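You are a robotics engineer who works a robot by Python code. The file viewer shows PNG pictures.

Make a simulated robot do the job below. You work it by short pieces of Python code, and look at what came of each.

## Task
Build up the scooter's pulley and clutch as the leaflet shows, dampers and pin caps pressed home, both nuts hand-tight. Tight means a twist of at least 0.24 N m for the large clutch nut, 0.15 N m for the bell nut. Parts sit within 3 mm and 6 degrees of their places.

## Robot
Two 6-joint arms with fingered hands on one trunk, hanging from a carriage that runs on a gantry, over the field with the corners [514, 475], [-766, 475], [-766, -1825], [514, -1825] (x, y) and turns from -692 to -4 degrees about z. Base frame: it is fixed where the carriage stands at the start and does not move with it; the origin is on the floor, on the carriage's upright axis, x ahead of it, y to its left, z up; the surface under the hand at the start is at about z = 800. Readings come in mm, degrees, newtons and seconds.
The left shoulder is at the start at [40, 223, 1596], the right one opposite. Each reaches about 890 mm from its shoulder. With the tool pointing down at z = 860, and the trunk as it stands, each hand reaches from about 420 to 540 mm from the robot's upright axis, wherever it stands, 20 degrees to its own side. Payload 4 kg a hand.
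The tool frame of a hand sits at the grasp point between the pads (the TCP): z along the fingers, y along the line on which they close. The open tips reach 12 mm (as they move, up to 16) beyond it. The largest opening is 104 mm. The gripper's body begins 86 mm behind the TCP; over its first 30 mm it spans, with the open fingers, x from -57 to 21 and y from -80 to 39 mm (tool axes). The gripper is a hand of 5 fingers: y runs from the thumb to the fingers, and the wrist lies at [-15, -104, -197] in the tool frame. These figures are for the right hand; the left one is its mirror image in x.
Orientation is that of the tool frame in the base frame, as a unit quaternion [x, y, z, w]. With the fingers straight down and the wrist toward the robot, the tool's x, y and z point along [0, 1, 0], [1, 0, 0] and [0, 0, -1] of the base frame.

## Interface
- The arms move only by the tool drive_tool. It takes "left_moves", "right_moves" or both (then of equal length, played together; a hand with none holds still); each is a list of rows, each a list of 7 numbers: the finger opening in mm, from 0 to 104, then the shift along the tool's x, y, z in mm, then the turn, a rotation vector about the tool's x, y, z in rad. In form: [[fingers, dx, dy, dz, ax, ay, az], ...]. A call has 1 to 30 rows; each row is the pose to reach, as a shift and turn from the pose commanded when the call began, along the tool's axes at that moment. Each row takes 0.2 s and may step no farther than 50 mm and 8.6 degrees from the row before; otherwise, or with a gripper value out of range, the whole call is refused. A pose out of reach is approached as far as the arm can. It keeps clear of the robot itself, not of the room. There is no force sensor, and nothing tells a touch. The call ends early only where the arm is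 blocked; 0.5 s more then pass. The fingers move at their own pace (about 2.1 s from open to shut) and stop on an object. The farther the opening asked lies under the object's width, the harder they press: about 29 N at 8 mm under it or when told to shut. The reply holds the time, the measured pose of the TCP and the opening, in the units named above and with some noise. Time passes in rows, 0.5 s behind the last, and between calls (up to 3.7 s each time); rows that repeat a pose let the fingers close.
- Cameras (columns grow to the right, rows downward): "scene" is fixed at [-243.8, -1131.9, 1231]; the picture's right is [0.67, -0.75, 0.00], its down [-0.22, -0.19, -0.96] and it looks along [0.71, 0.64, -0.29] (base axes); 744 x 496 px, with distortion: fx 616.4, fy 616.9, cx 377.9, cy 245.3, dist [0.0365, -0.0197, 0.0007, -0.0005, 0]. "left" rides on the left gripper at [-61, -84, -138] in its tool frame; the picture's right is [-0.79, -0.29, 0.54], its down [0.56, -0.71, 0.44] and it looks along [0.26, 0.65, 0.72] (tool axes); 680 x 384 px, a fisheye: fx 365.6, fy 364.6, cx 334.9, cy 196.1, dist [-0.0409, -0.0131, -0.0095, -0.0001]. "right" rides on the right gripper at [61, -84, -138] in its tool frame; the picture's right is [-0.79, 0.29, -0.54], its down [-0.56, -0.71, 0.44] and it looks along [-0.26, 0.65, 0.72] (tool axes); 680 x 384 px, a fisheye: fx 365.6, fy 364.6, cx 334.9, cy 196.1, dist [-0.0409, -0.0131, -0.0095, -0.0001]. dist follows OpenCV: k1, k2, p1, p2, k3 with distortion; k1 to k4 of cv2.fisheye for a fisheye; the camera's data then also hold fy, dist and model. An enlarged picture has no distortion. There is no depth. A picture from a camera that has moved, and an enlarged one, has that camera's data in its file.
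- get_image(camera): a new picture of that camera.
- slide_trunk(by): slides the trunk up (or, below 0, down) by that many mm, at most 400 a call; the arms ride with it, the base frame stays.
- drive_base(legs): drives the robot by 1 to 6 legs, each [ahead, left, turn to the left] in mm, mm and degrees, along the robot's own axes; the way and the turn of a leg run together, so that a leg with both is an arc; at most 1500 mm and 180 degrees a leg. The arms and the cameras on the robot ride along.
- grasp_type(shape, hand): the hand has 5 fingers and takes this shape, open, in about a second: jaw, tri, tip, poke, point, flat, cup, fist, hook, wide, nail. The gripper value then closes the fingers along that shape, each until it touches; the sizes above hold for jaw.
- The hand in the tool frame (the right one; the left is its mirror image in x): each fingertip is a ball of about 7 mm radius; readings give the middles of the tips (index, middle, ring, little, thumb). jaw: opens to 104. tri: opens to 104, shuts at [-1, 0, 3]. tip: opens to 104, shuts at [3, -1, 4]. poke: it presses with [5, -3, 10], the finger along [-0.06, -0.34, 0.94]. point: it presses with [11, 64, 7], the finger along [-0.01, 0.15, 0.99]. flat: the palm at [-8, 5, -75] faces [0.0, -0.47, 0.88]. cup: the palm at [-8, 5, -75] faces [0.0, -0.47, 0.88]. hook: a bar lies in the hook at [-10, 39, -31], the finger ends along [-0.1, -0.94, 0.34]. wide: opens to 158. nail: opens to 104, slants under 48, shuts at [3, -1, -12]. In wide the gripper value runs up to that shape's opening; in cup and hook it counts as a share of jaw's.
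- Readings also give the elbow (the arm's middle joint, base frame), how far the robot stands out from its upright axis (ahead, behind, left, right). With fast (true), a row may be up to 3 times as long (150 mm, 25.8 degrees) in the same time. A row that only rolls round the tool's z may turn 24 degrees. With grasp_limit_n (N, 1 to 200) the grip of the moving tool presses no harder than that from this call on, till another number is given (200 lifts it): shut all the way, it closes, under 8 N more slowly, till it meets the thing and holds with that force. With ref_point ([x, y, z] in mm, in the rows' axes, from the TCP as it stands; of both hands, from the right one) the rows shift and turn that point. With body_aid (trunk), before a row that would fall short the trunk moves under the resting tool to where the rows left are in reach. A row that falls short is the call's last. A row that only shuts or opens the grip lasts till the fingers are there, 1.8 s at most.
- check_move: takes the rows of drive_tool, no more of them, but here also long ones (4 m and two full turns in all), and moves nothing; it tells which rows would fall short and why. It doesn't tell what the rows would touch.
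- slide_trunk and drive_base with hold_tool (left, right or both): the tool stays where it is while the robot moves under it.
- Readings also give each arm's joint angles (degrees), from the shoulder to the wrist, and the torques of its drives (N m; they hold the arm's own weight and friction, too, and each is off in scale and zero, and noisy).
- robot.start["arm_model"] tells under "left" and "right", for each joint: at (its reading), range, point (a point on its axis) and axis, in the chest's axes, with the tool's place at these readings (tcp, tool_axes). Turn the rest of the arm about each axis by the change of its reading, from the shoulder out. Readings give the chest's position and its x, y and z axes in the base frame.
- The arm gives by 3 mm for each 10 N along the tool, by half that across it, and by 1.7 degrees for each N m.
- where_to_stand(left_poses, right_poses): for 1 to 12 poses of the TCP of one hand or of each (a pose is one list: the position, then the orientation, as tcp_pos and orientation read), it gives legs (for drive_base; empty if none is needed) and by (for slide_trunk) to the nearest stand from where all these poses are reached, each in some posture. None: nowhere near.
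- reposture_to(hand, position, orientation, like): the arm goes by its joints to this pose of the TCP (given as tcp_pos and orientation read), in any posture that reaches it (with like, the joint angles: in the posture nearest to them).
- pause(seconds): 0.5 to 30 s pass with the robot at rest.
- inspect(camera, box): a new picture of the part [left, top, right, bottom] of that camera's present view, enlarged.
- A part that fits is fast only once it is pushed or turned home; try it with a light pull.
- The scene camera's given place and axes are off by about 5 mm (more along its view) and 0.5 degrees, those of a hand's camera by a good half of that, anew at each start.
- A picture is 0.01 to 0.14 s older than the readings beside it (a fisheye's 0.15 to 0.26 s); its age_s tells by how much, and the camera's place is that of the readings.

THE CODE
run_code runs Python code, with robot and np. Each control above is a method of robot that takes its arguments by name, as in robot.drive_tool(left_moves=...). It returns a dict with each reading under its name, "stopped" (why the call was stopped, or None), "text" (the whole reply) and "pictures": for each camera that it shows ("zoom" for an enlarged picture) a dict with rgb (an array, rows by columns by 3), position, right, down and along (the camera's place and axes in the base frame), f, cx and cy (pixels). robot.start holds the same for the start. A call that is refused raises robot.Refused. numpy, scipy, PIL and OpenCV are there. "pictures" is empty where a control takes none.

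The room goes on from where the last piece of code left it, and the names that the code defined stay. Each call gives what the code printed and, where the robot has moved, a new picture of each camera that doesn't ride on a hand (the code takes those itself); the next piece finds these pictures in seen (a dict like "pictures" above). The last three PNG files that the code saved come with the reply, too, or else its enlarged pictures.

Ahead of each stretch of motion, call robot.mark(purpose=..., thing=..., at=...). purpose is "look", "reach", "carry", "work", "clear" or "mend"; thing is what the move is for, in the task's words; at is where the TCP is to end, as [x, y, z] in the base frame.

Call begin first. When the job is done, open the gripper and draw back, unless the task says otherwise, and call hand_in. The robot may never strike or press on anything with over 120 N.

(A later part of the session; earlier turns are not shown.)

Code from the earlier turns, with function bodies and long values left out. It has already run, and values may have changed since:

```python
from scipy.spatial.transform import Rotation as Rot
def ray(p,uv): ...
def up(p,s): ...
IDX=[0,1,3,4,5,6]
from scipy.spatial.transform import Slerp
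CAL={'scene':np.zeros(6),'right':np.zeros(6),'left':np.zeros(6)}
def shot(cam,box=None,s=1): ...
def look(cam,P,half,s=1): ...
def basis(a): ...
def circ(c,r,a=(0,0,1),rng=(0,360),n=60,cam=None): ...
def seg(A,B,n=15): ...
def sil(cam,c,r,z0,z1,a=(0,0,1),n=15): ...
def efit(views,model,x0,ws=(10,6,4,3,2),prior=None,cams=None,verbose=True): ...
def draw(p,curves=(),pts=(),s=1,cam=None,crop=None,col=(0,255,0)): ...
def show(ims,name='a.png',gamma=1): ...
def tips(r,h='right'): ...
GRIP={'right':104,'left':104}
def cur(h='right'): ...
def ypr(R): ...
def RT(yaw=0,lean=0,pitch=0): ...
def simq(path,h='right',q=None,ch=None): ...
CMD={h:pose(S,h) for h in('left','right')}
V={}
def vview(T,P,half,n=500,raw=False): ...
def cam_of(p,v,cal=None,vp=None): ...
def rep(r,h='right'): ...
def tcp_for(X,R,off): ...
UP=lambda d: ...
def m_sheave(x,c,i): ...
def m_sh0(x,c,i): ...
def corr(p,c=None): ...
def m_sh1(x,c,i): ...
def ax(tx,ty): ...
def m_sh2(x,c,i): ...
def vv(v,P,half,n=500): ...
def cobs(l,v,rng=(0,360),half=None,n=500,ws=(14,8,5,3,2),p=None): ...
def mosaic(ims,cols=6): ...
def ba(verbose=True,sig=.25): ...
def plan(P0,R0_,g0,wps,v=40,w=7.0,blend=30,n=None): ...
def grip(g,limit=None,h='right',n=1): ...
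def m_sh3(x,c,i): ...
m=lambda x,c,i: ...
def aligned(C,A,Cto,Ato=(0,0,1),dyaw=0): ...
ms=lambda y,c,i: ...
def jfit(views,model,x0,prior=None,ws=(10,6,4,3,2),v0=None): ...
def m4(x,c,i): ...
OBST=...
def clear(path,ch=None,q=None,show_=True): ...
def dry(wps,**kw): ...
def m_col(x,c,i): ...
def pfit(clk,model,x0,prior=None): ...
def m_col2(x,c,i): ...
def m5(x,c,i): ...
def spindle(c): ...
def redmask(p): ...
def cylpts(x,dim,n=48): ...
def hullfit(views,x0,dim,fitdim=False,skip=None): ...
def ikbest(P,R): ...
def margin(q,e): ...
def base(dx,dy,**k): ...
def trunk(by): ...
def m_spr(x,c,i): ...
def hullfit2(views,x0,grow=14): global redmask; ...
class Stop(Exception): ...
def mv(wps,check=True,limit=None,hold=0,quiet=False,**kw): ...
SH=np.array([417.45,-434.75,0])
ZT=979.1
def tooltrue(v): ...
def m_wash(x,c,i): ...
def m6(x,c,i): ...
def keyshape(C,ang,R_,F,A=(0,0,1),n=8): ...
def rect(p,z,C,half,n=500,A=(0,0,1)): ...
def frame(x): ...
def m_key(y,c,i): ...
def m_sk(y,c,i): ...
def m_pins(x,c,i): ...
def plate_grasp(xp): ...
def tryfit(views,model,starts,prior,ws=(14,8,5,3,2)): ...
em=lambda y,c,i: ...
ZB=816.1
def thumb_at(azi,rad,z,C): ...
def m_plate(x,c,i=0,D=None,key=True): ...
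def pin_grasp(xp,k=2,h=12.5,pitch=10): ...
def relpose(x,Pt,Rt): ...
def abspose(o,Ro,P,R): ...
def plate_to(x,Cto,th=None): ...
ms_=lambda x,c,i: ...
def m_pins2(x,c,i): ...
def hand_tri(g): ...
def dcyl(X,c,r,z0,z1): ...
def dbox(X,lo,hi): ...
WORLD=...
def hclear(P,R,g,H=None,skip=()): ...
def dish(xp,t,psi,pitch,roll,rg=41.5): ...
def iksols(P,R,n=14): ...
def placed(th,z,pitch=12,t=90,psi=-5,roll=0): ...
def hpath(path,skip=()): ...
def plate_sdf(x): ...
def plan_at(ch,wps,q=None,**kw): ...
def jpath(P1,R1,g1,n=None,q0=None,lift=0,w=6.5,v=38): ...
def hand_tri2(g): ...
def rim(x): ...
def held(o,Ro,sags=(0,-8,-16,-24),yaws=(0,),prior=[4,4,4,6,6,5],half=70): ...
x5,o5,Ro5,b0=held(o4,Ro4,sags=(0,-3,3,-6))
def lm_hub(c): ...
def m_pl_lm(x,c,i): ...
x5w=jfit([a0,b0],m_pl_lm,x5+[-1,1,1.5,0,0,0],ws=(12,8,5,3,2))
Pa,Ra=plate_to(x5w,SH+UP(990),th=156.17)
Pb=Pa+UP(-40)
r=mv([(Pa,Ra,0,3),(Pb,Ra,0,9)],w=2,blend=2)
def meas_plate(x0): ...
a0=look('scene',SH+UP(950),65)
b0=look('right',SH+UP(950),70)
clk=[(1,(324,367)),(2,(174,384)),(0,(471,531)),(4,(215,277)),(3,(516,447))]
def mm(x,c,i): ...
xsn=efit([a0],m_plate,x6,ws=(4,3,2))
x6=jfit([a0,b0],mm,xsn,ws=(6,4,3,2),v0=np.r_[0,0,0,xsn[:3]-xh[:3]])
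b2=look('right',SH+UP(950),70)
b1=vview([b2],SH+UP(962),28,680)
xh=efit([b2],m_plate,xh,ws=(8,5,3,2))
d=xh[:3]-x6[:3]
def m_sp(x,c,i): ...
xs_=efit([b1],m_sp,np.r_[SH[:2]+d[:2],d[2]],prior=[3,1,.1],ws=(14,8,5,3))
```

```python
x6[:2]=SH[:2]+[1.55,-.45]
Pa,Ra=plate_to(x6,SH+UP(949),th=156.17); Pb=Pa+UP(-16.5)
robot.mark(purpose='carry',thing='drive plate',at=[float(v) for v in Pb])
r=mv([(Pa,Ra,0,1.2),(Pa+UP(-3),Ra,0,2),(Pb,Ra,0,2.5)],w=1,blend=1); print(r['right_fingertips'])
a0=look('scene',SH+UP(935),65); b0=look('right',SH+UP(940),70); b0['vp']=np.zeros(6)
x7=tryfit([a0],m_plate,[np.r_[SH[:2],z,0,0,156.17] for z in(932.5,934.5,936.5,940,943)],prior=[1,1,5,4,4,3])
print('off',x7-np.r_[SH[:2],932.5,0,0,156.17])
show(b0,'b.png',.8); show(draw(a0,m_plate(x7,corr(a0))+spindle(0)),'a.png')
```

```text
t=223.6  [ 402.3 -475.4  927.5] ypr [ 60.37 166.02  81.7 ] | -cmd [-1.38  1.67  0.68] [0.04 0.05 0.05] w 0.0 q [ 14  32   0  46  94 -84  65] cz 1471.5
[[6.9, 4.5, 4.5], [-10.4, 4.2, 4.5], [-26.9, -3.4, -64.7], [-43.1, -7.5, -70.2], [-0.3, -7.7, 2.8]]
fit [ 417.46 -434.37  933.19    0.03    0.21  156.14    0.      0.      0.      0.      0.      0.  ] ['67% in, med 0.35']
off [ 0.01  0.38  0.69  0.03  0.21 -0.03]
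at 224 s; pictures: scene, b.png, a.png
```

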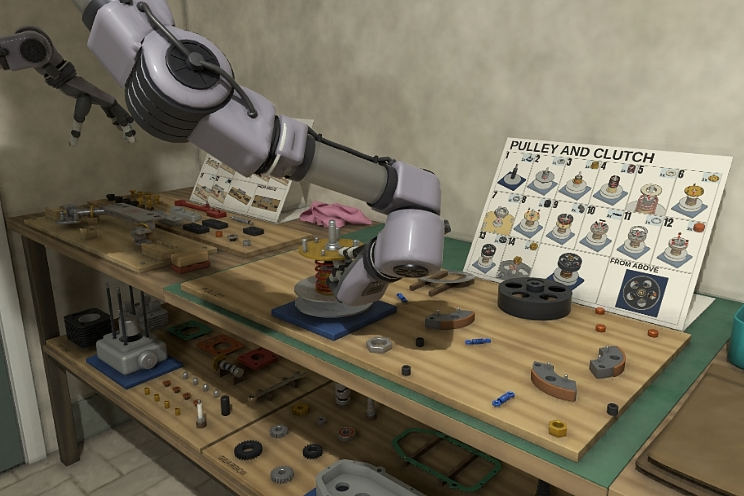

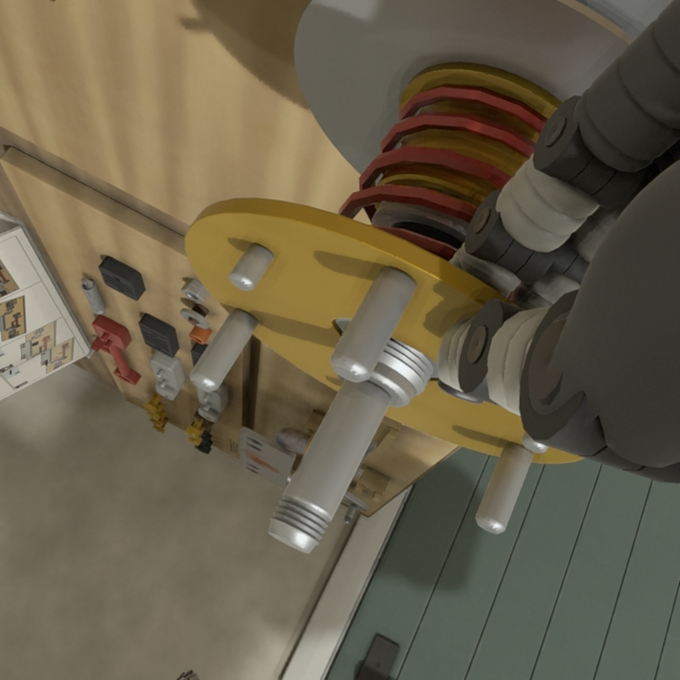

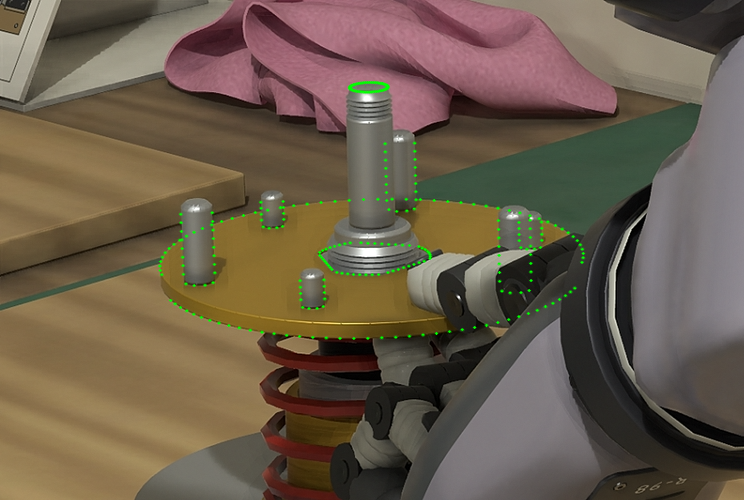

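```python
z1=shot('scene',[478,190,598,270]); z2=shot('scene',[575,190,715,283]); z3=shot('scene',[465,235,595,322])
show(up(z1,1.5),'a.png'); show(up(z2,1.5),'b.png'); show(up(z3,1.5),'c.png')
print(list(V.keys()))
```

```text
['s0', 's1', 'scene0', 's2', 's3', 's4', 'sceneB', 's5', 's6', 's7', 's8', 'zr1', 's9', 's10', 'pre']
at 224 s; pictures: a.png, b.png, c.png
```

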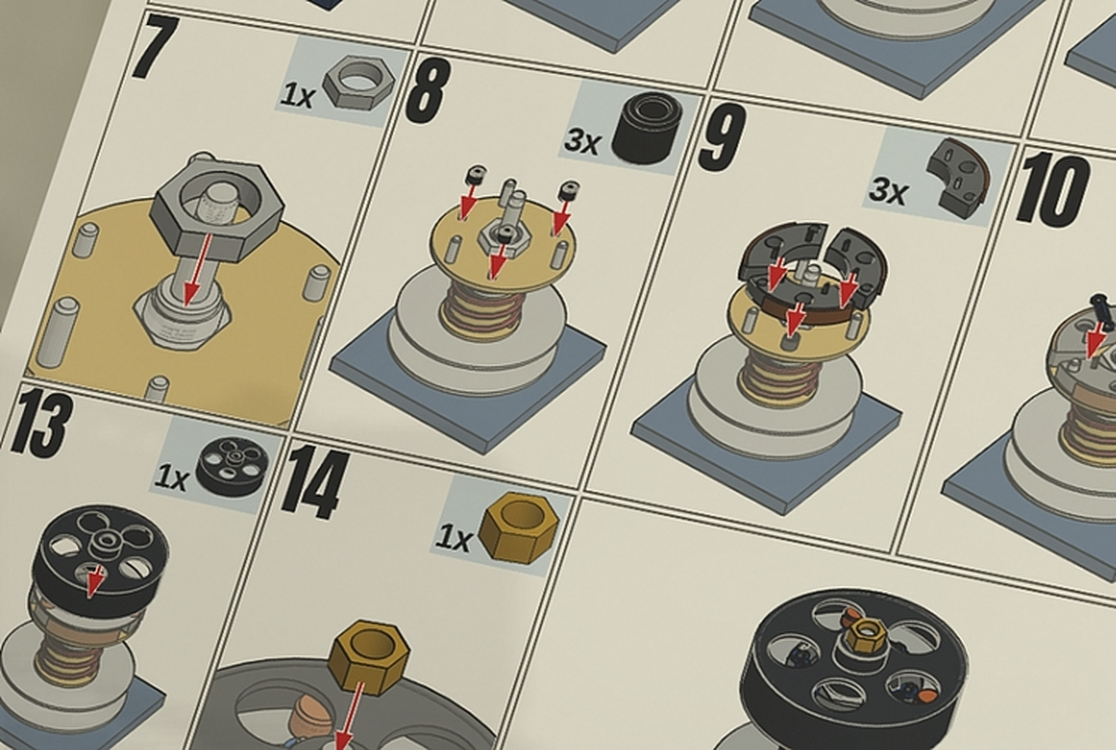

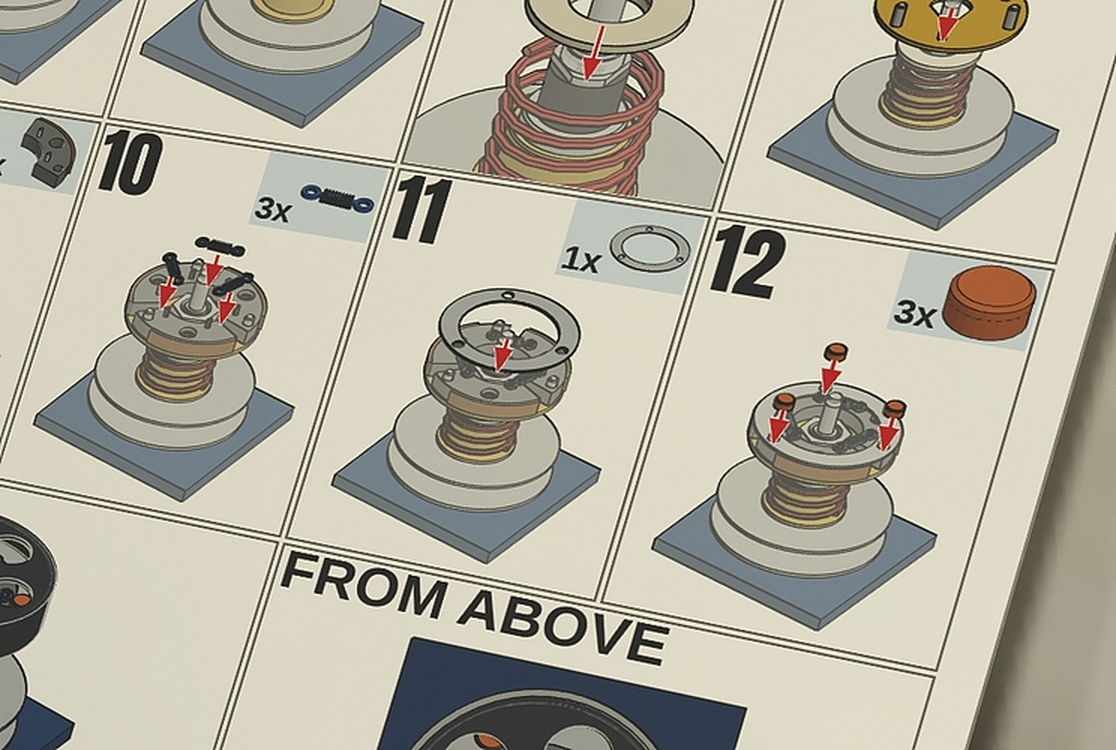

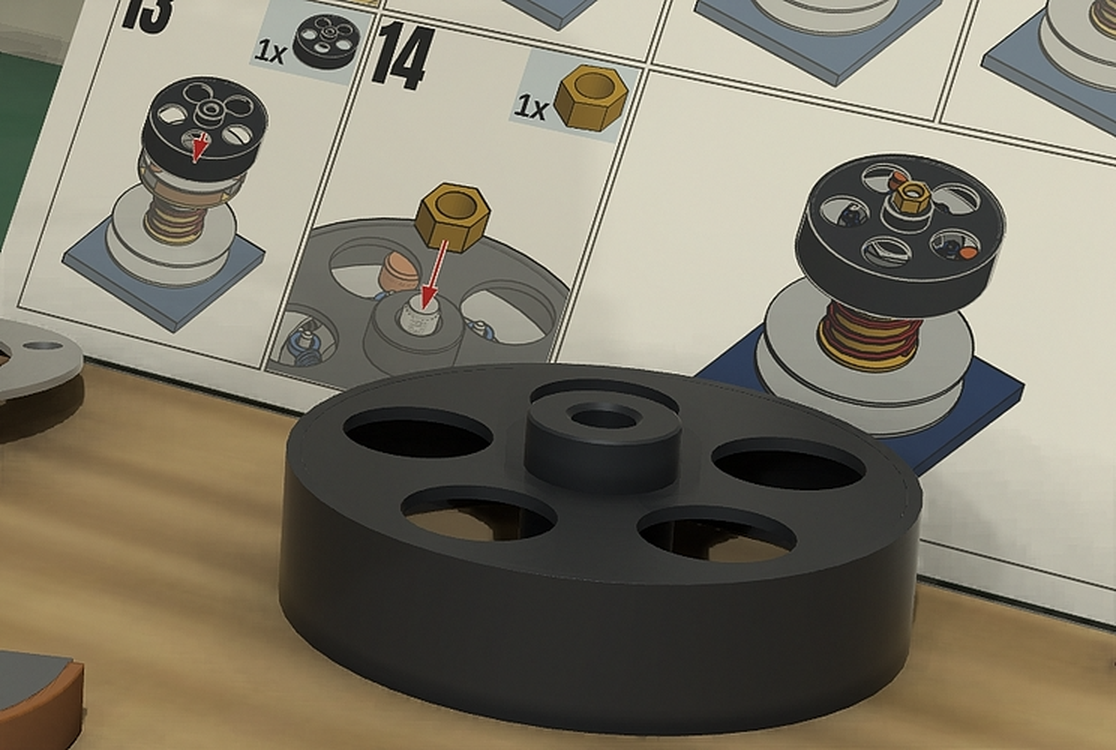

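```python
def hexpts(C,AF,ang,A=(0,0,1)):
    "corners; ang = direction of a flat's normal"
    u,v,A=basis(A); t=np.radians(ang+30+60*np.arange(7))[:,None]; return np.array(C,float)+AF/np.sqrt(3)*(np.cos(t)*u+np.sin(t)*v)
def m_hex(C,AF,H,ang,rb,c,A=(0,0,1),ch=.6):
    "C: middle of the top face"
    _,_,A=basis(A); K=hexpts(C,AF,ang,A); out=[]; C=np.array(C,float)
    for k in range(6):
        n=(K[k]+K[k+1])/2-C; facing=(c['position']-K[k])@n>0
        s_=seg(K[k],K[k+1],10)[1:-1]
        out.append(s_-A*(H-ch*.5) if facing else s_-A*ch*.5)
    out.append(circ(C,rb,A,n=30)); return out
NC=np.array([375,-577,825.])
a0=look('scene',NC,30); b0=vv('pre',NC,30,600)
mn=lambda x,c,i:m_hex(x[:3],x[3],x[2]-ZB,x[4],x[5],c)
show([draw(a0,mn([*NC,34,0,12.5],corr(a0),0)),draw(b0,mn([*NC,34,0,12.5],corr(b0),0))],'a.png')
show([rect(b0,825,NC,30),rect(a0,825,NC,30)],'b.png')
```

```text
at 224 s; pictures: a.png, b.png
```

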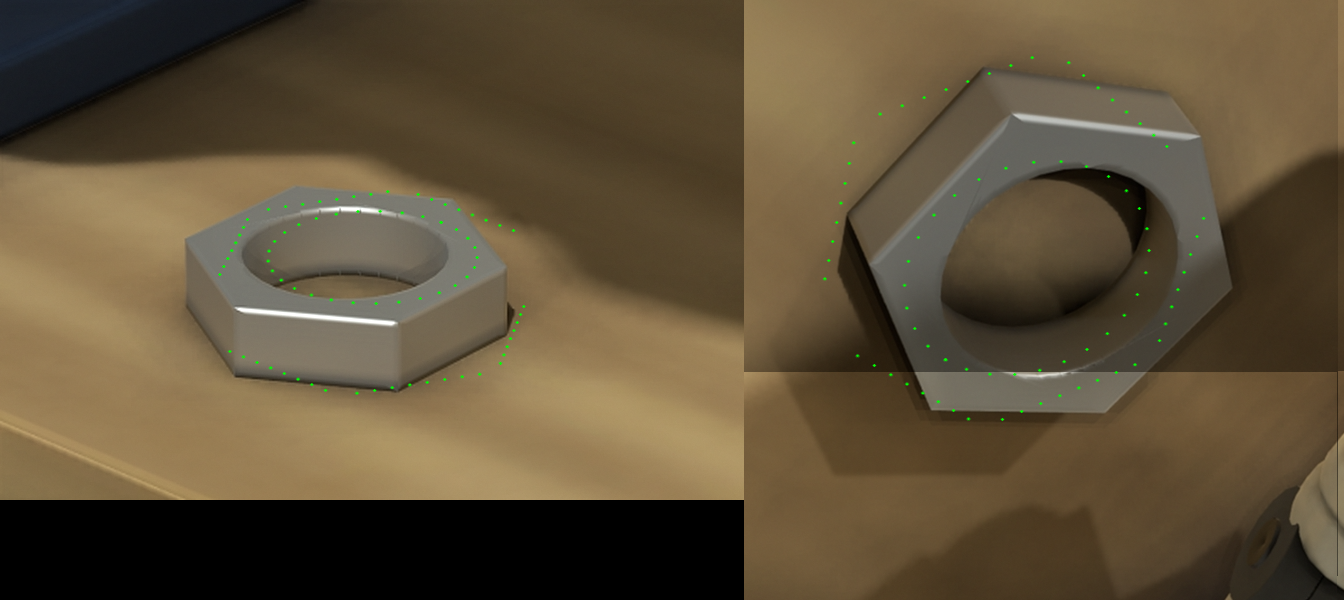

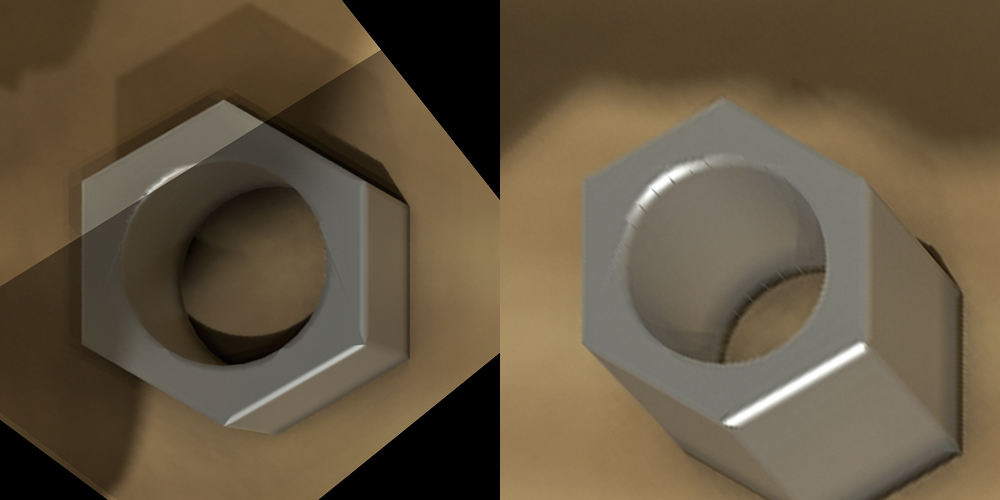

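```python
xn=efit([a0,b0],mn,[373.6,-573.9,825,34,30,12.4],ws=(6,4,3,2)); 
XP=np.r_[SH[:2],932.5,0,0,156.17]; WORLD['plate']=plate_sdf(XP)
OBST['plate']=(SH[:2],55,954)
P0_,R0_=CMD['right']; rad=P0_-SH; rad[2]=0; rad/=np.linalg.norm(rad)
Rn=RT(xn[4]-60); Pn=np.r_[xn[:2],ZB+10.5]
Pout=P0_+rad*30
_s=CMD['right']; 
Q,E=simq(plan(P0_,R0_,16,[(Pout,R0_,16)])); CMD['right']=(Pout,R0_)
w1=jpath(Pn+UP(45),Rn,46,q0=Q[-1],lift=12); CMD['right']=_s
wps=[(Pout,R0_,16,12)]+[(p,r_,16+30*(i+1)/8) for i,(p,r_,g) in enumerate(w1)]+[(Pn+UP(16),Rn,46,20)]
GRIP['right']=16; path=dry(wps,blend=10); GRIP['right']=0; print(hpath(path[3:])); Q,E=simq(path); print(np.c_[Q[:,IDX],[p[0] for p in path]].round().astype(int))
```

```text
fit [ 373.43 -573.97  825.27   34.33   30.01   12.39] ['70% in, med 0.55', '83% in, med 0.49']
23 rows; ik err 0.0 q [-11.  18.  33.  -7. -88.  41.] [ 21.  33.  86.  94. -40.  63.] step 6.0 {'spindle': (33, 'tip'), 'sleeve': (24, 'tip'), 'hub': (7, 'tip'), 'disc': (9, 'tip'), 'plate': (-8, 'tip'), 'table': (-25, 'tip')}
every row is in reach
{'board': -25.1, 'mat': -17.0, 'base': 7.3, 'sheaves': 10.9, 'nut': -15.4, 'd1': 16.8, 'd2': 12.7, 'plate': 17.0}
[[  16   32   43   94  -85   63  402 -483  927]
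 [  18   33   39   94  -87   60  398 -494  927]
 [  21   33   33   93  -88   57  394 -503  925]
 [  18   33   38   88  -86   57  383 -507  908]
 [  16   32   42   82  -83   57  371 -508  888]
 [  13   32   46   77  -81   56  362 -512  872]
 [  11   31   50   71  -79   56  353 -517  857]
 [   9   30   54   65  -76   55  346 -523  845]
 [   8   29   57   59  -74   54  341 -530  835]
 [   6   29   60   53  -72   53  337 -538  827]
 [   4   28   63   47  -70   52  335 -545  821]
 [   2   27   66   42  -67   51  335 -552  818]
 [   1   26   69   36  -65   50  337 -559  817]
 [  -1   25   71   30  -62   48  339 -565  818]
 [  -3   24   74   24  -59   47  344 -570  821]
 [  -4   23   77   19  -57   46  348 -573  827]
 [  -6   22   79   13  -54   45  354 -576  835]
 [  -8   21   82    7  -51   44  360 -577  844]
 [  -9   20   84    1  -48   43  367 -576  858]
 [ -11   19   86   -5  -44   42  372 -574  867]
 [ -10   18   82   -6  -42   41  373 -574  853]
 [  -9   18   80   -6  -40   42  373 -574  844]
 [  -9   18   80   -7  -40   42  373 -574  843]]
at 224 s; pictures: scene
```

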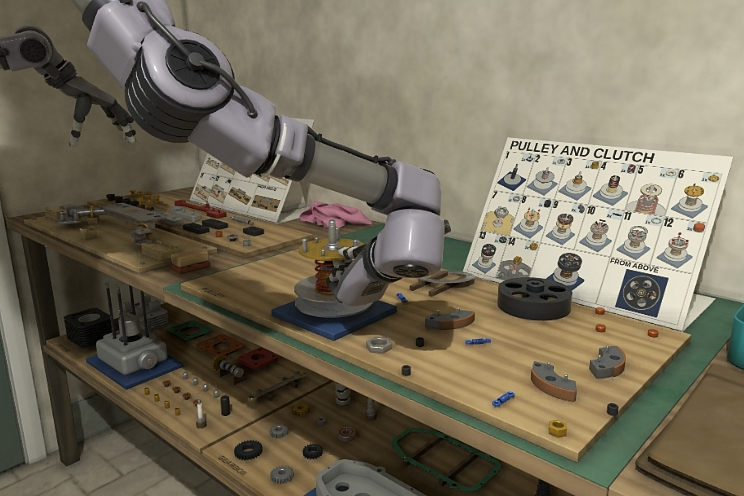

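```python
sl=Slerp([0,1],Rot.from_matrix([R0_,Rn]))
wps=[(Pout,R0_,16,12),([378,-540,915],sl(.45).as_matrix(),30),([373,-570,872],sl(.92).as_matrix(),44),(Pn+UP(16),Rn,46,20)]
GRIP['right']=16; path=dry(wps,blend=15); GRIP['right']=0; print(hpath(path[2:])); Q,E=simq(path); print(np.c_[Q[:,IDX],[p[0] for p in path]].round().astype(int))
```

```text
22 rows; ik err 0.0 q [ -9.  18.  33.  -7. -88.  41.] [ 21.  36.  88.  94. -40.  63.] step 9.0 {'spindle': (33, 'tip'), 'sleeve': (24, 'tip'), 'hub': (7, 'tip'), 'disc': (22, 14), 'plate': (-8, 'tip'), 'table': (16, 'tip')}
every row is in reach
{'board': 17.0, 'sheaves': 20.6, 'nut': 9.3, 'd1': 16.8, 'plate': 13.3}
[[  16   32   43   94  -85   63  402 -483  927]
 [  18   33   39   94  -87   60  398 -494  927]
 [  21   33   33   93  -88   57  394 -505  926]
 [  17   34   41   91  -86   58  392 -510  925]
 [  14   35   49   88  -84   59  390 -514  924]
 [  11   35   55   84  -82   59  388 -518  922]
 [   9   36   61   80  -80   59  386 -523  921]
 [   7   36   66   75  -78   59  384 -527  919]
 [   5   36   71   70  -76   58  382 -532  918]
 [   3   36   75   65  -75   58  380 -536  915]
 [   1   35   79   59  -73   57  379 -540  913]
 [  -1   35   82   53  -72   55  378 -544  908]
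 [  -2   33   84   47  -70   54  377 -548  904]
 [  -3   32   86   40  -68   52  376 -552  898]
 [  -5   30   87   33  -66   50  375 -555  893]
 [  -6   28   88   27  -63   48  375 -559  888]
 [  -7   26   88   20  -60   46  374 -563  882]
 [  -8   24   88   13  -56   44  374 -566  877]
 [  -9   21   87    5  -51   42  373 -569  871]
 [  -9   19   83   -2  -44   41  373 -573  852]
 [  -9   18   80   -6  -40   42  373 -574  844]
 [  -9   18   80   -7  -40   42  373 -574  843]]
at 224 s; pictures: scene
```

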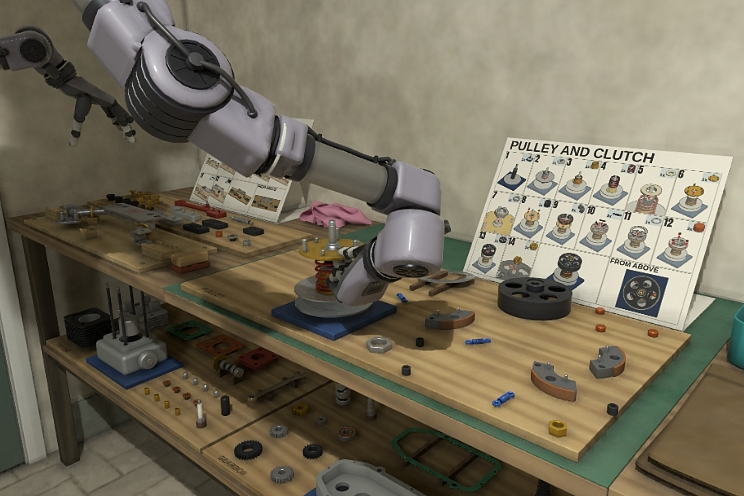

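```python
robot.mark(purpose='clear',thing='drive plate',at=[float(v) for v in Pout])
r=grip(16)
assert r['right_grip_width']>10
r=mv(wps[:1])
robot.mark(purpose='reach',thing='clutch nut',at=[float(v) for v in Pn])
r=mv(wps[1:],blend=15,hold=1); print(r['right_fingertips'])
a1=look('scene',SH+UP(935),65)
XP=efit([a1],m_plate,XP,prior=[.5,.5,3,3,3,3],ws=(5,3,2))
a0=look('scene',np.r_[xn[:2],845],55); b0=look('right',np.r_[xn[:2],835],50); b0['vp']=np.zeros(6)
jfit([b0],lambda x,c,i:mn(xn,c,i),[0.],ws=(16,10,6,3,2)); Pt,Rt=tooltrue(b0); print(Pt-CMD['right'][0])
show(draw(a1,m_plate(XP,corr(a1))),'c.png'); show(draw(a0,[],tips(r)[[0,1,4]]+Pt-cur()[0]),'a.png'); show(draw(b0,mn(xn,corr(b0),0),tips(r)[[0,1,4]]+Pt-cur()[0]),'b.png',.8)
```

```text
t=225.2  [ 402.4 -475.4  927.6] ypr [ 60.7  166.51  81.55] | -cmd [-1.28  1.67  0.78] [ 0.2   0.04 -0.11] w 16.2 q [ 15  32   0  46  95 -84  64] cz 1471.5
   tips [[7.3, 15.4, 3.3], [-9.9, 15.2, 4.5]] [0.4, -16.0, 2.6]
t=226.6  [ 392.7 -505.4  926. ] ypr [ 60.7  166.51  81.55] | -cmd [-1.7   0.2  -0.82] [ 0.2   0.04 -0.11] w 16.2 q [ 20  33   0  34  94 -88  58] cz 1471.5
t=230.7  [ 371.5 -573.3  842.2] ypr [-29.84   0.21   0.14] | -cmd [-1.93  0.67 -0.4 ] [0.26 0.02 0.15] w 44.4 q [ -9  18   0  80  -6 -40  41] cz 1471.5
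[[7.7, 30.3, 4.2], [-9.7, 30.2, 4.0], [-25.3, -6.1, -56.1], [-42.1, -10.5, -61.7], [-0.6, -30.2, 2.5]]
fit [ 417.39 -434.68  932.71    0.23    0.16  156.44] ['37% in, med 0.51']
fit [ 0.    0.    0.   -0.    1.75 -1.79  0.08] ['92% in, med 0.28']
[-0.44 -0.7   1.37]
at 231 s; pictures: scene, c.png, a.png, b.png
```

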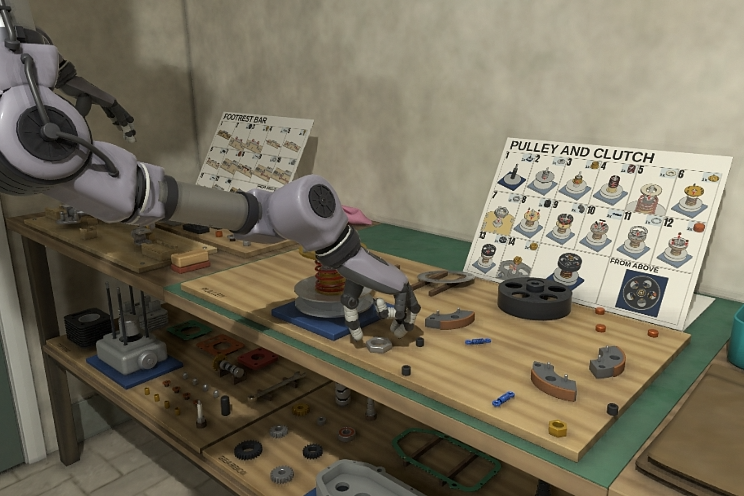

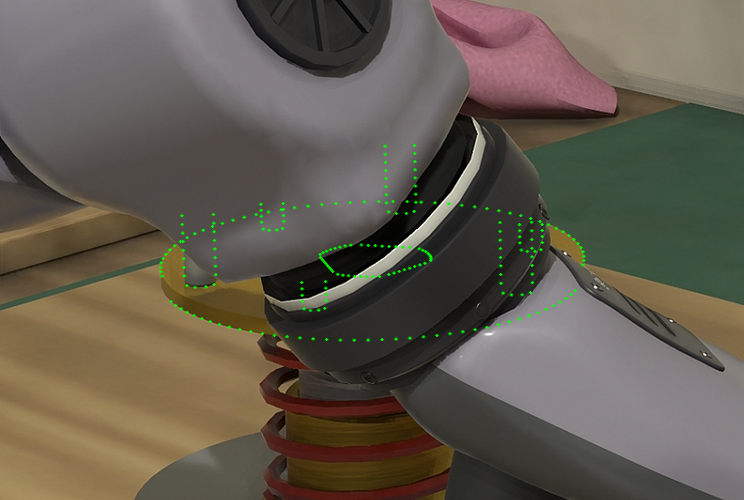

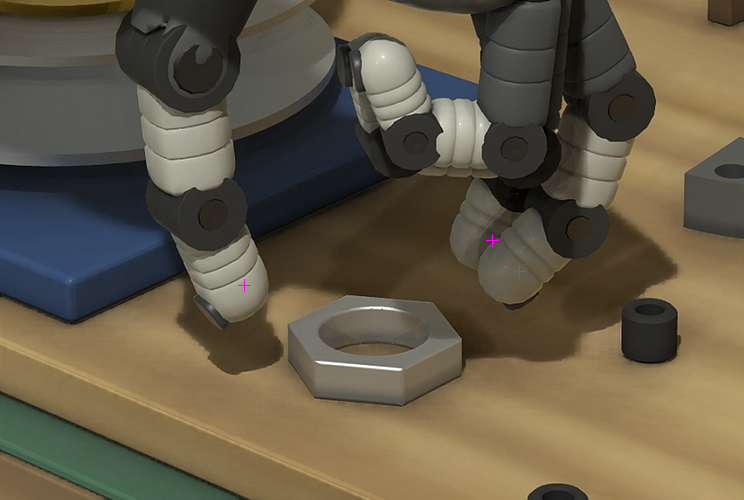

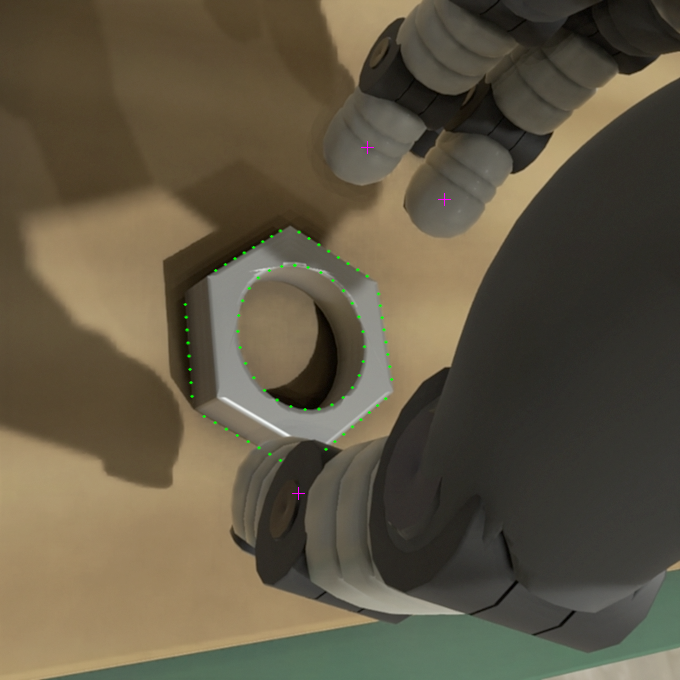

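```python
def ontool(p,uv,xt,Pt,Rt):
    c=corr(p); d=Rt.T@ray(c,np.array(uv,float)); o=Rt.T@(c['position']-Pt); return o+d*(xt-o[0])/d[0]
sc=look('scene',np.r_[xn[:2],850],30); show(draw(sc,[],tips(r)[[0,1,4]]+Pt-cur()[0]),'a.png',.8)
for nm,uv,xt in(('mid tip',(510,275),-10),('mid dip',(579,229),-18),('mid pip',(621,109),-19),('th tip',(233,287),0),('th ip',(212,214),-9),('th mcp',(198,73),-10),('th low',(238,321),0),('mid low',(510,304),-10),('th nail',(226,328),-3),('mid nail',(512,309),-10),('ring dip',(414,151),-50),('ring pip',(514,147),-52),('idx tip',(480,238),8)):
    print(nm,ontool(a0,uv,xt,Pt,Rt))
print(a0['f']/np.linalg.norm(Pt-corr(a0)['position']))
```

```text
mid tip [-10.    28.06   4.57]
mid dip [-18.    41.05  -8.04]
mid pip [-19.    50.03 -35.52]
th tip [  0.   -32.49   2.78]
th ip [ -9.   -39.57 -19.43]
th mcp [-10.   -42.48 -52.66]
th low [  0.   -31.45  11.07]
mid low [-10.    28.12  11.58]
th nail [ -3.   -35.06  10.8 ]
mid nail [-10.    28.6   12.86]
ring dip [-50.    -8.09 -46.58]
ring pip [-52.    13.02 -45.35]
idx tip [ 8.   27.54  3.48]
4.506626268786501
at 231 s; pictures: a.png
```

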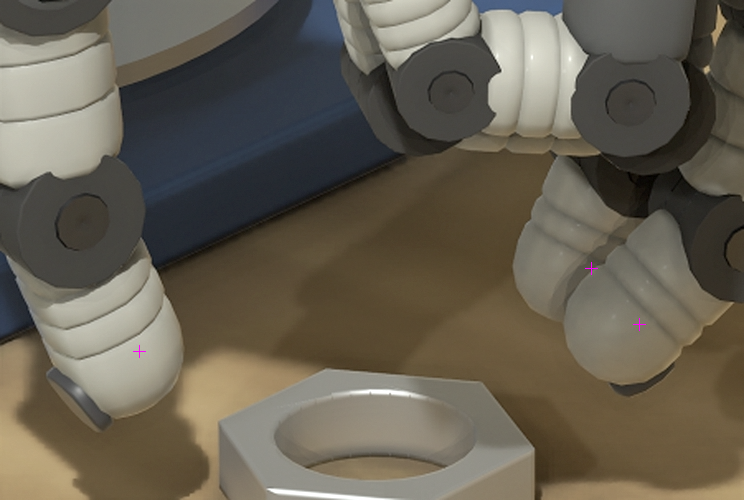

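```python
def ball(c,C,r_,rng=(0,360),n=24):
    "outline of a ball; angles in the picture: 0 = right, 90 = down"
    C=np.array(C,float); d=C-c['position']; d/=np.linalg.norm(d); u=c['right']-d*(c['right']@d); u/=np.linalg.norm(u); v=np.cross(d,u); t=np.radians(np.linspace(*rng,n))[:,None]
    return C+r_*(np.cos(t)*u+np.sin(t)*v)
b1=look('right',tips(r)[1],28); b1['vp']=b0['vp']
for k in('position','right','down','along'): b1[k]=b0[k]
T_=tips(r)+Pt-cur()[0]
for k,rs,rh in((1,(80,210),(10,200)),(0,(110,200),(30,200))):
    mb=lambda x,c,i:[ball(c,x[:3],x[3],rs if c['cam']=='scene' else rh)]
    X=efit([sc,b1],mb,np.r_[T_[k]+Rt@[0,-1,0],7],prior=[5,5,5,1],ws=(20,12,6,3))
    print(k,Rt.T@(X[:3]-Pt),r['right_fingertips'][k],'rel nut',Rt.T@(X[:3]-xn[:3]))
    if k==1: X1=X
show([draw(sc,[ball(corr(sc),X[:3],X[3]),ball(corr(sc),X1[:3],X1[3])]+mn(xn,corr(sc),0)),draw(b1,[ball(corr(b1),X[:3],X[3]),ball(corr(b1),X1[:3],X1[3])]+mn(xn,corr(b1),0),T_[:2])],'a.png',.8)
print(CAL)
```

```text
fit [ 392.47 -597.03  840.2     7.08] ['100% in, med 0.30', '16% in, med 0.56']
1 [-9.73 28.02  3.7 ] [-9.7, 30.2, 4.0] rel nut [-10.48  27.96 -15.01]
fit [ 402.35 -580.6   841.4     6.79] ['20% in, med 0.90', '87% in, med 0.37']
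0 [ 9.45 28.42  2.57] [7.7, 30.3, 4.2] rel nut [  8.69  28.36 -16.14]
{'scene': array([ 0.  , -0.  ,  0.  , -4.01,  1.98, -1.36]), 'right': array([-0.  , -0.  ,  0.  , -1.98, -0.71,  0.63]), 'left': array([0., 0., 0., 0., 0., 0.])}
at 231 s; pictures: a.png
```

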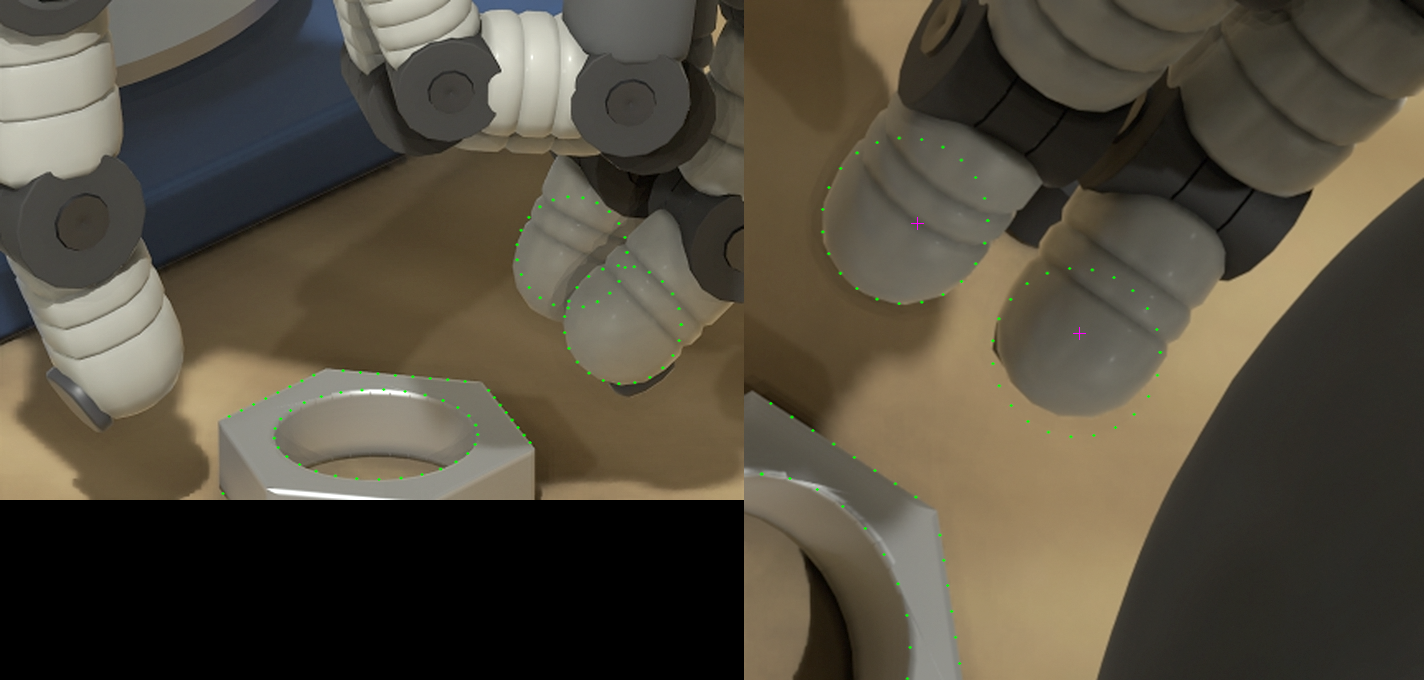

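```python
Rn=RT(-30,0,-1.5); Pn=np.array([375.2,-572.9,827.3])
robot.mark(purpose='reach',thing='clutch nut',at=[float(v) for v in Pn])
r=mv([(Pn+UP(5),Rn,44,8),(Pn,Rn,42,4)],blend=2)
sc=look('scene',np.r_[xn[:2],832],28); show(sc,'a.png',.8)
r=grip(0,limit=12,n=2)
sc=look('scene',np.r_[xn[:2],832],28); show(draw(sc,mn(xn,corr(sc),0)),'b.png',.8)
b0=look('right',xn[:3],40); show(b0,'c.png',.8)
```

```text
t=232.1  [ 373.6 -570.4  827.7] ypr [-29.75   0.33  -1.25] | -cmd [-1.6  2.5  0.4] [0.41 0.05 0.26] w 43.1 q [ -9  16   0  76 -10 -35  43] cz 1471.5
t=233.4  [ 373.6 -571.3  827. ] ypr [-29.75   0.33  -1.25] | -cmd [-1.6  1.6 -0.3] [0.41 0.05 0.26] w 27.8 q [ -9  16   0  75 -10 -35  43] cz 1471.5
   tips [[7.5, 19.4, 4.2], [-10.2, 19.9, 3.9]] [0.3, -23.7, 2.8]
at 233 s; pictures: scene, a.png, b.png, c.png
```

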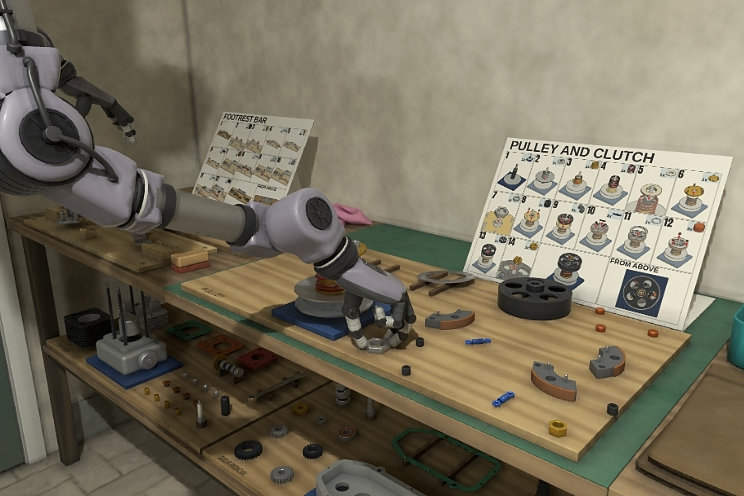

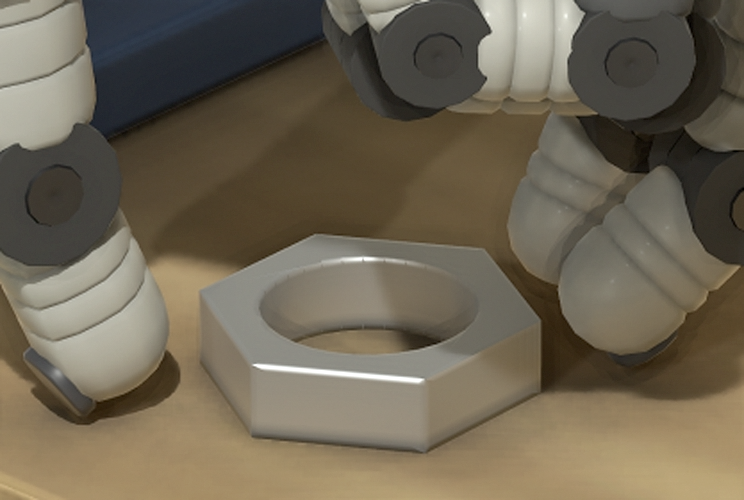

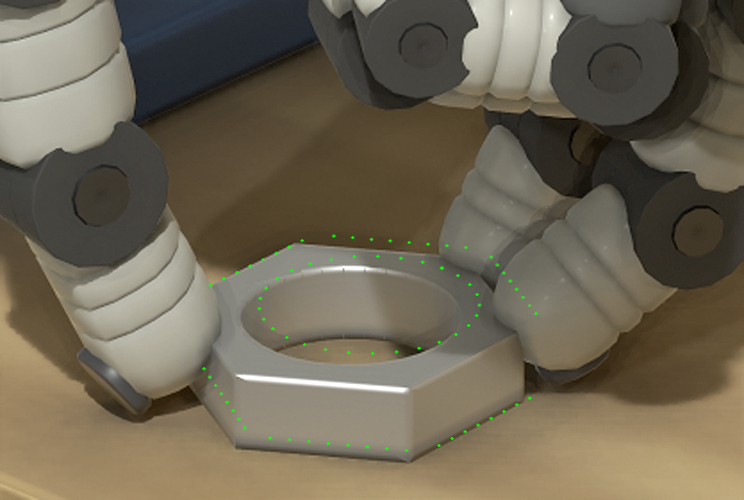

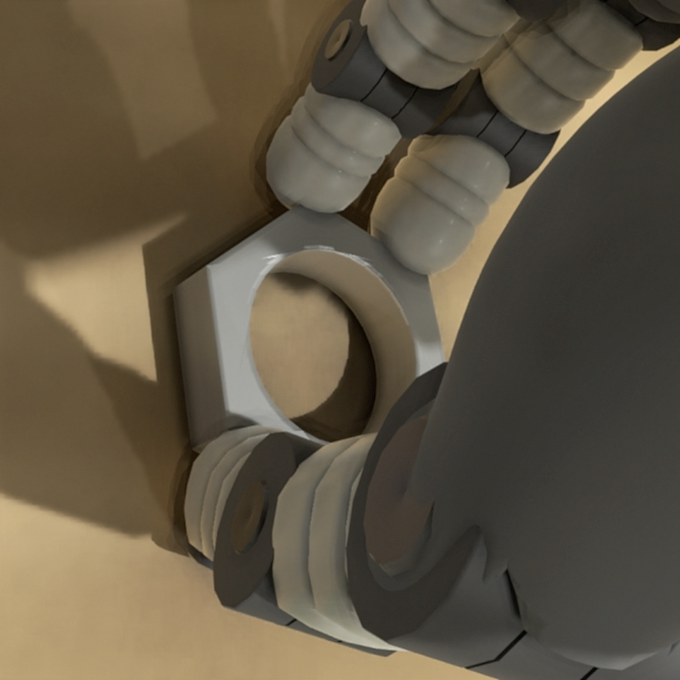

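```python
robot.mark(purpose='carry',thing='clutch nut',at=[float(SH[0]),float(SH[1]),950.])
r=mv([(Pn+UP(16),Rn,0,7)]); print(r['right_fingertips'])
sc=look('scene',np.r_[xn[:2],846],28); show(sc,'a.png',.8)
def m_nut(x,c,i=0,AF=34.2,H=9,rb=12.4): return m_hex(x[:3],AF,H,x[5],rb,c,ax(*x[3:5]))
b0=look('right',xn[:3]+UP(16),40); b0['vp']=np.zeros(6)
xq=tryfit([sc],m_nut,[np.r_[371.2,-573.7,z,0,0,30] for z in(825,838,840,842)],prior=[2,2,3,4,4,4])
xq=jfit([sc,b0],m_nut,xq,ws=(14,10,6,3,2))
show([draw(sc,m_nut(xq,corr(sc))),draw(b0,m_nut(xq,corr(b0)))],'b.png',.8)
```

```text
t=234.8  [ 375.3 -570.8  842.7] ypr [-29.74   0.18  -1.29] | -cmd [ 0.1  2.1 -0.6] [0.26 0.09 0.26] w 27.2 q [-10  17   0  80  -8 -38  43] cz 1471.5
[[7.4, 18.8, 3.1], [-10.2, 19.9, 3.9], [-27.6, -5.4, -66.4], [-42.7, -8.2, -70.6], [0.3, -23.7, 2.8]]
fit [ 370.24 -573.7   840.15   -0.55   -1.44   31.07    0.      0.      0.      0.      0.      0.  ] ['64% in, med 0.44']
fit [ 370.51 -573.37  840.     -1.13   -0.75   30.9     0.      0.      0.      0.71   -0.14    0.81] ['61% in, med 0.62', '48% in, med 0.75']
at 235 s; pictures: scene, a.png, b.png
```

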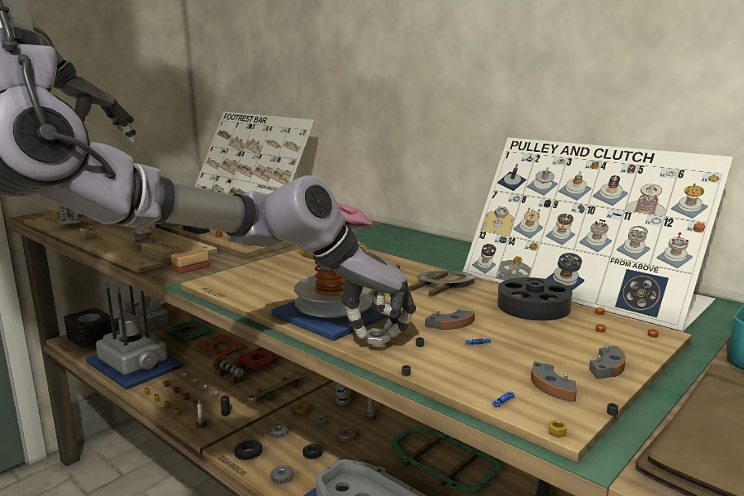

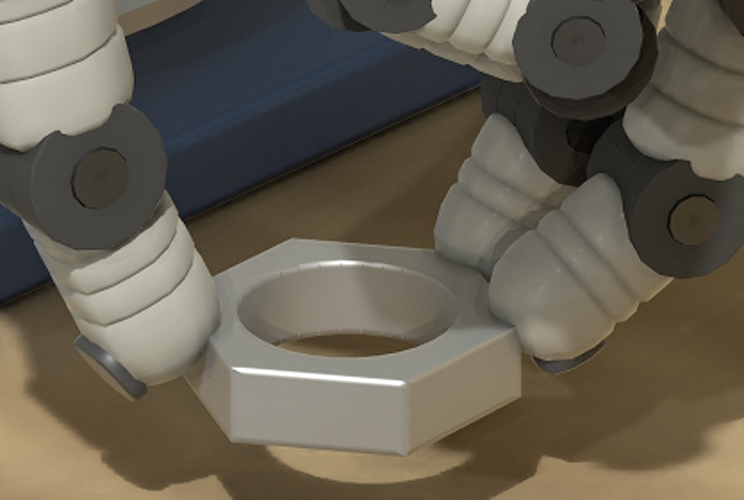

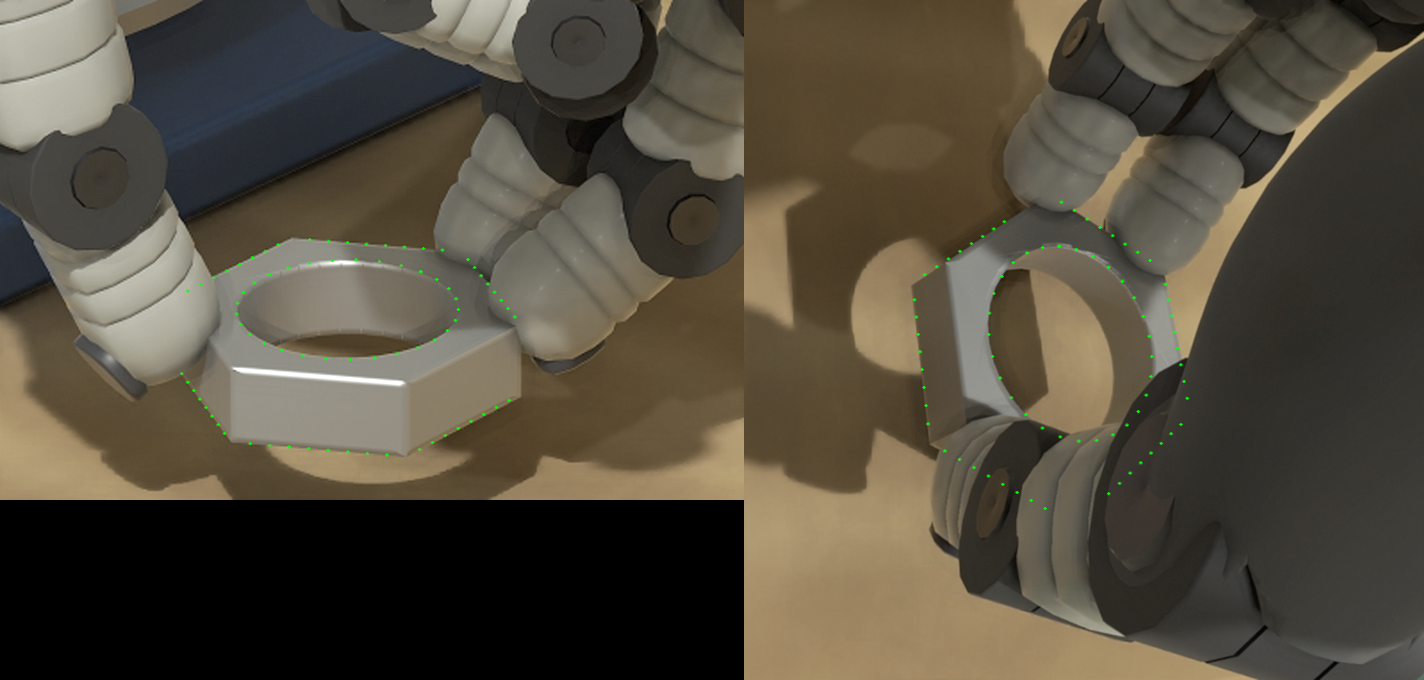

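```python
WORLD.pop('nut',None)
def hand_tri(g):
    h=g/2; s=np.radians(np.interp(g,[0,44,104],[58,46,25])); s2=np.radians(np.interp(g,[0,44,104],[30,19,0]))
    dy,dz=h+7+18*np.sin(s),4-18*np.cos(s); ty,tz=-h-7-23.4*np.sin(s2),2.8-23.4*np.cos(s2)
    ch=[[((0,-h-7.5,2.8),8),((0,ty,tz),9),((2,-33-g/6,-53),13),((5,-42,-85),20)],
        [((7.3,h+7,4),7.2),((8,dy,dz),8.5),((10,g/3+34,-36),10),((10,25,-80),13)],
        [((-10,h+7,4),7.2),((-10,dy,dz),8.5),((-10,g/3+37,-35),10),((-10,25,-80),13)],
        [((-26,-5,-58),7.5),((-28,7,-44),9),((-30,34,-50),10),((-30,22,-85),13)],
        [((-42,-8,-64),7.5),((-44,-6,-47),8.5),((-46,15,-46),9.5),((-47,18,-90),12)]]
    S_=[]
    for c in ch:
        for (p,r1),(q,r2) in zip(c[:-1],c[1:]):
            for t in(0,.5): S_.append((*(np.array(p)*(1-t)+np.array(q)*t),r1*(1-t)+r2*t-(.5 if t else 0)))
        S_.append((*c[-1][0],c[-1][1]))
    S_+=[(x_,y_,z_,17) for x_ in(5,-20,-42) for y_,z_ in((-5,-105),(-25,-115))]+[(-15,-104,-197,50),(-15,-85,-170,42),(-15,-55,-130,40),(61,-84,-138,22),(38,-88,-150,15)]
    return np.array(S_,float)
xq[:3]=[370.4,-573.5,840]; Aq=ax(-.9,-1.0)
P1,R1=aligned(xq[:3],Aq,SH+UP(1000),dyaw=38); P1=P1+[.4,-.7,0]
Pc,Rc=CMD['right']
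wps=[([380,-550,975],Slerp([0,1],Rot.from_matrix([Rc,R1]))(.6).as_matrix(),0,24),(P1+[-8,-25,10],R1,0,24),(P1,R1,0,14),(P1+UP(-43),R1,0,14)]
path=dry(wps,blend=20); print(hpath([(p,r_,28) for p,r_,g in path])); print(ypr(R1)); 
oc=Rc.T@(xq[:3]-Pc); print([ (p+r_@oc-SH).round().astype(int).tolist() for p,r_,g in path])
```

```text
18 rows; ik err 0.0 q [-17.  10.  83.  -7. -69.  -6.] [ -6.  30. 116.  18. -40.  40.] step 6.0 {'spindle': (-8, 'tip'), 'sleeve': (9, 'tip'), 'hub': (22, 'tip'), 'plate': (-4, 'tip'), 'table': (28, 'tip')}
every row is in reach
{'board': 27.0, 'spring': 21.0, 'thread': 7.1, 'spindle': 3.4, 'plate': 7.1}
[ 8.03 -1.32 -1.22]
[[-47, -137, 851], [-46, -133, 873], [-45, -130, 896], [-44, -126, 918], [-43, -123, 940], [-42, -118, 961], [-37, -106, 976], [-30, -87, 985], [-23, -67, 993], [-16, -48, 1001], [-9, -29, 1007], [-4, -15, 1006], [-1, -5, 999], [0, -1, 989], [0, -1, 977], [0, -1, 964], [0, -1, 958], [0, -1, 957]]
at 235 s; pictures: scene
```

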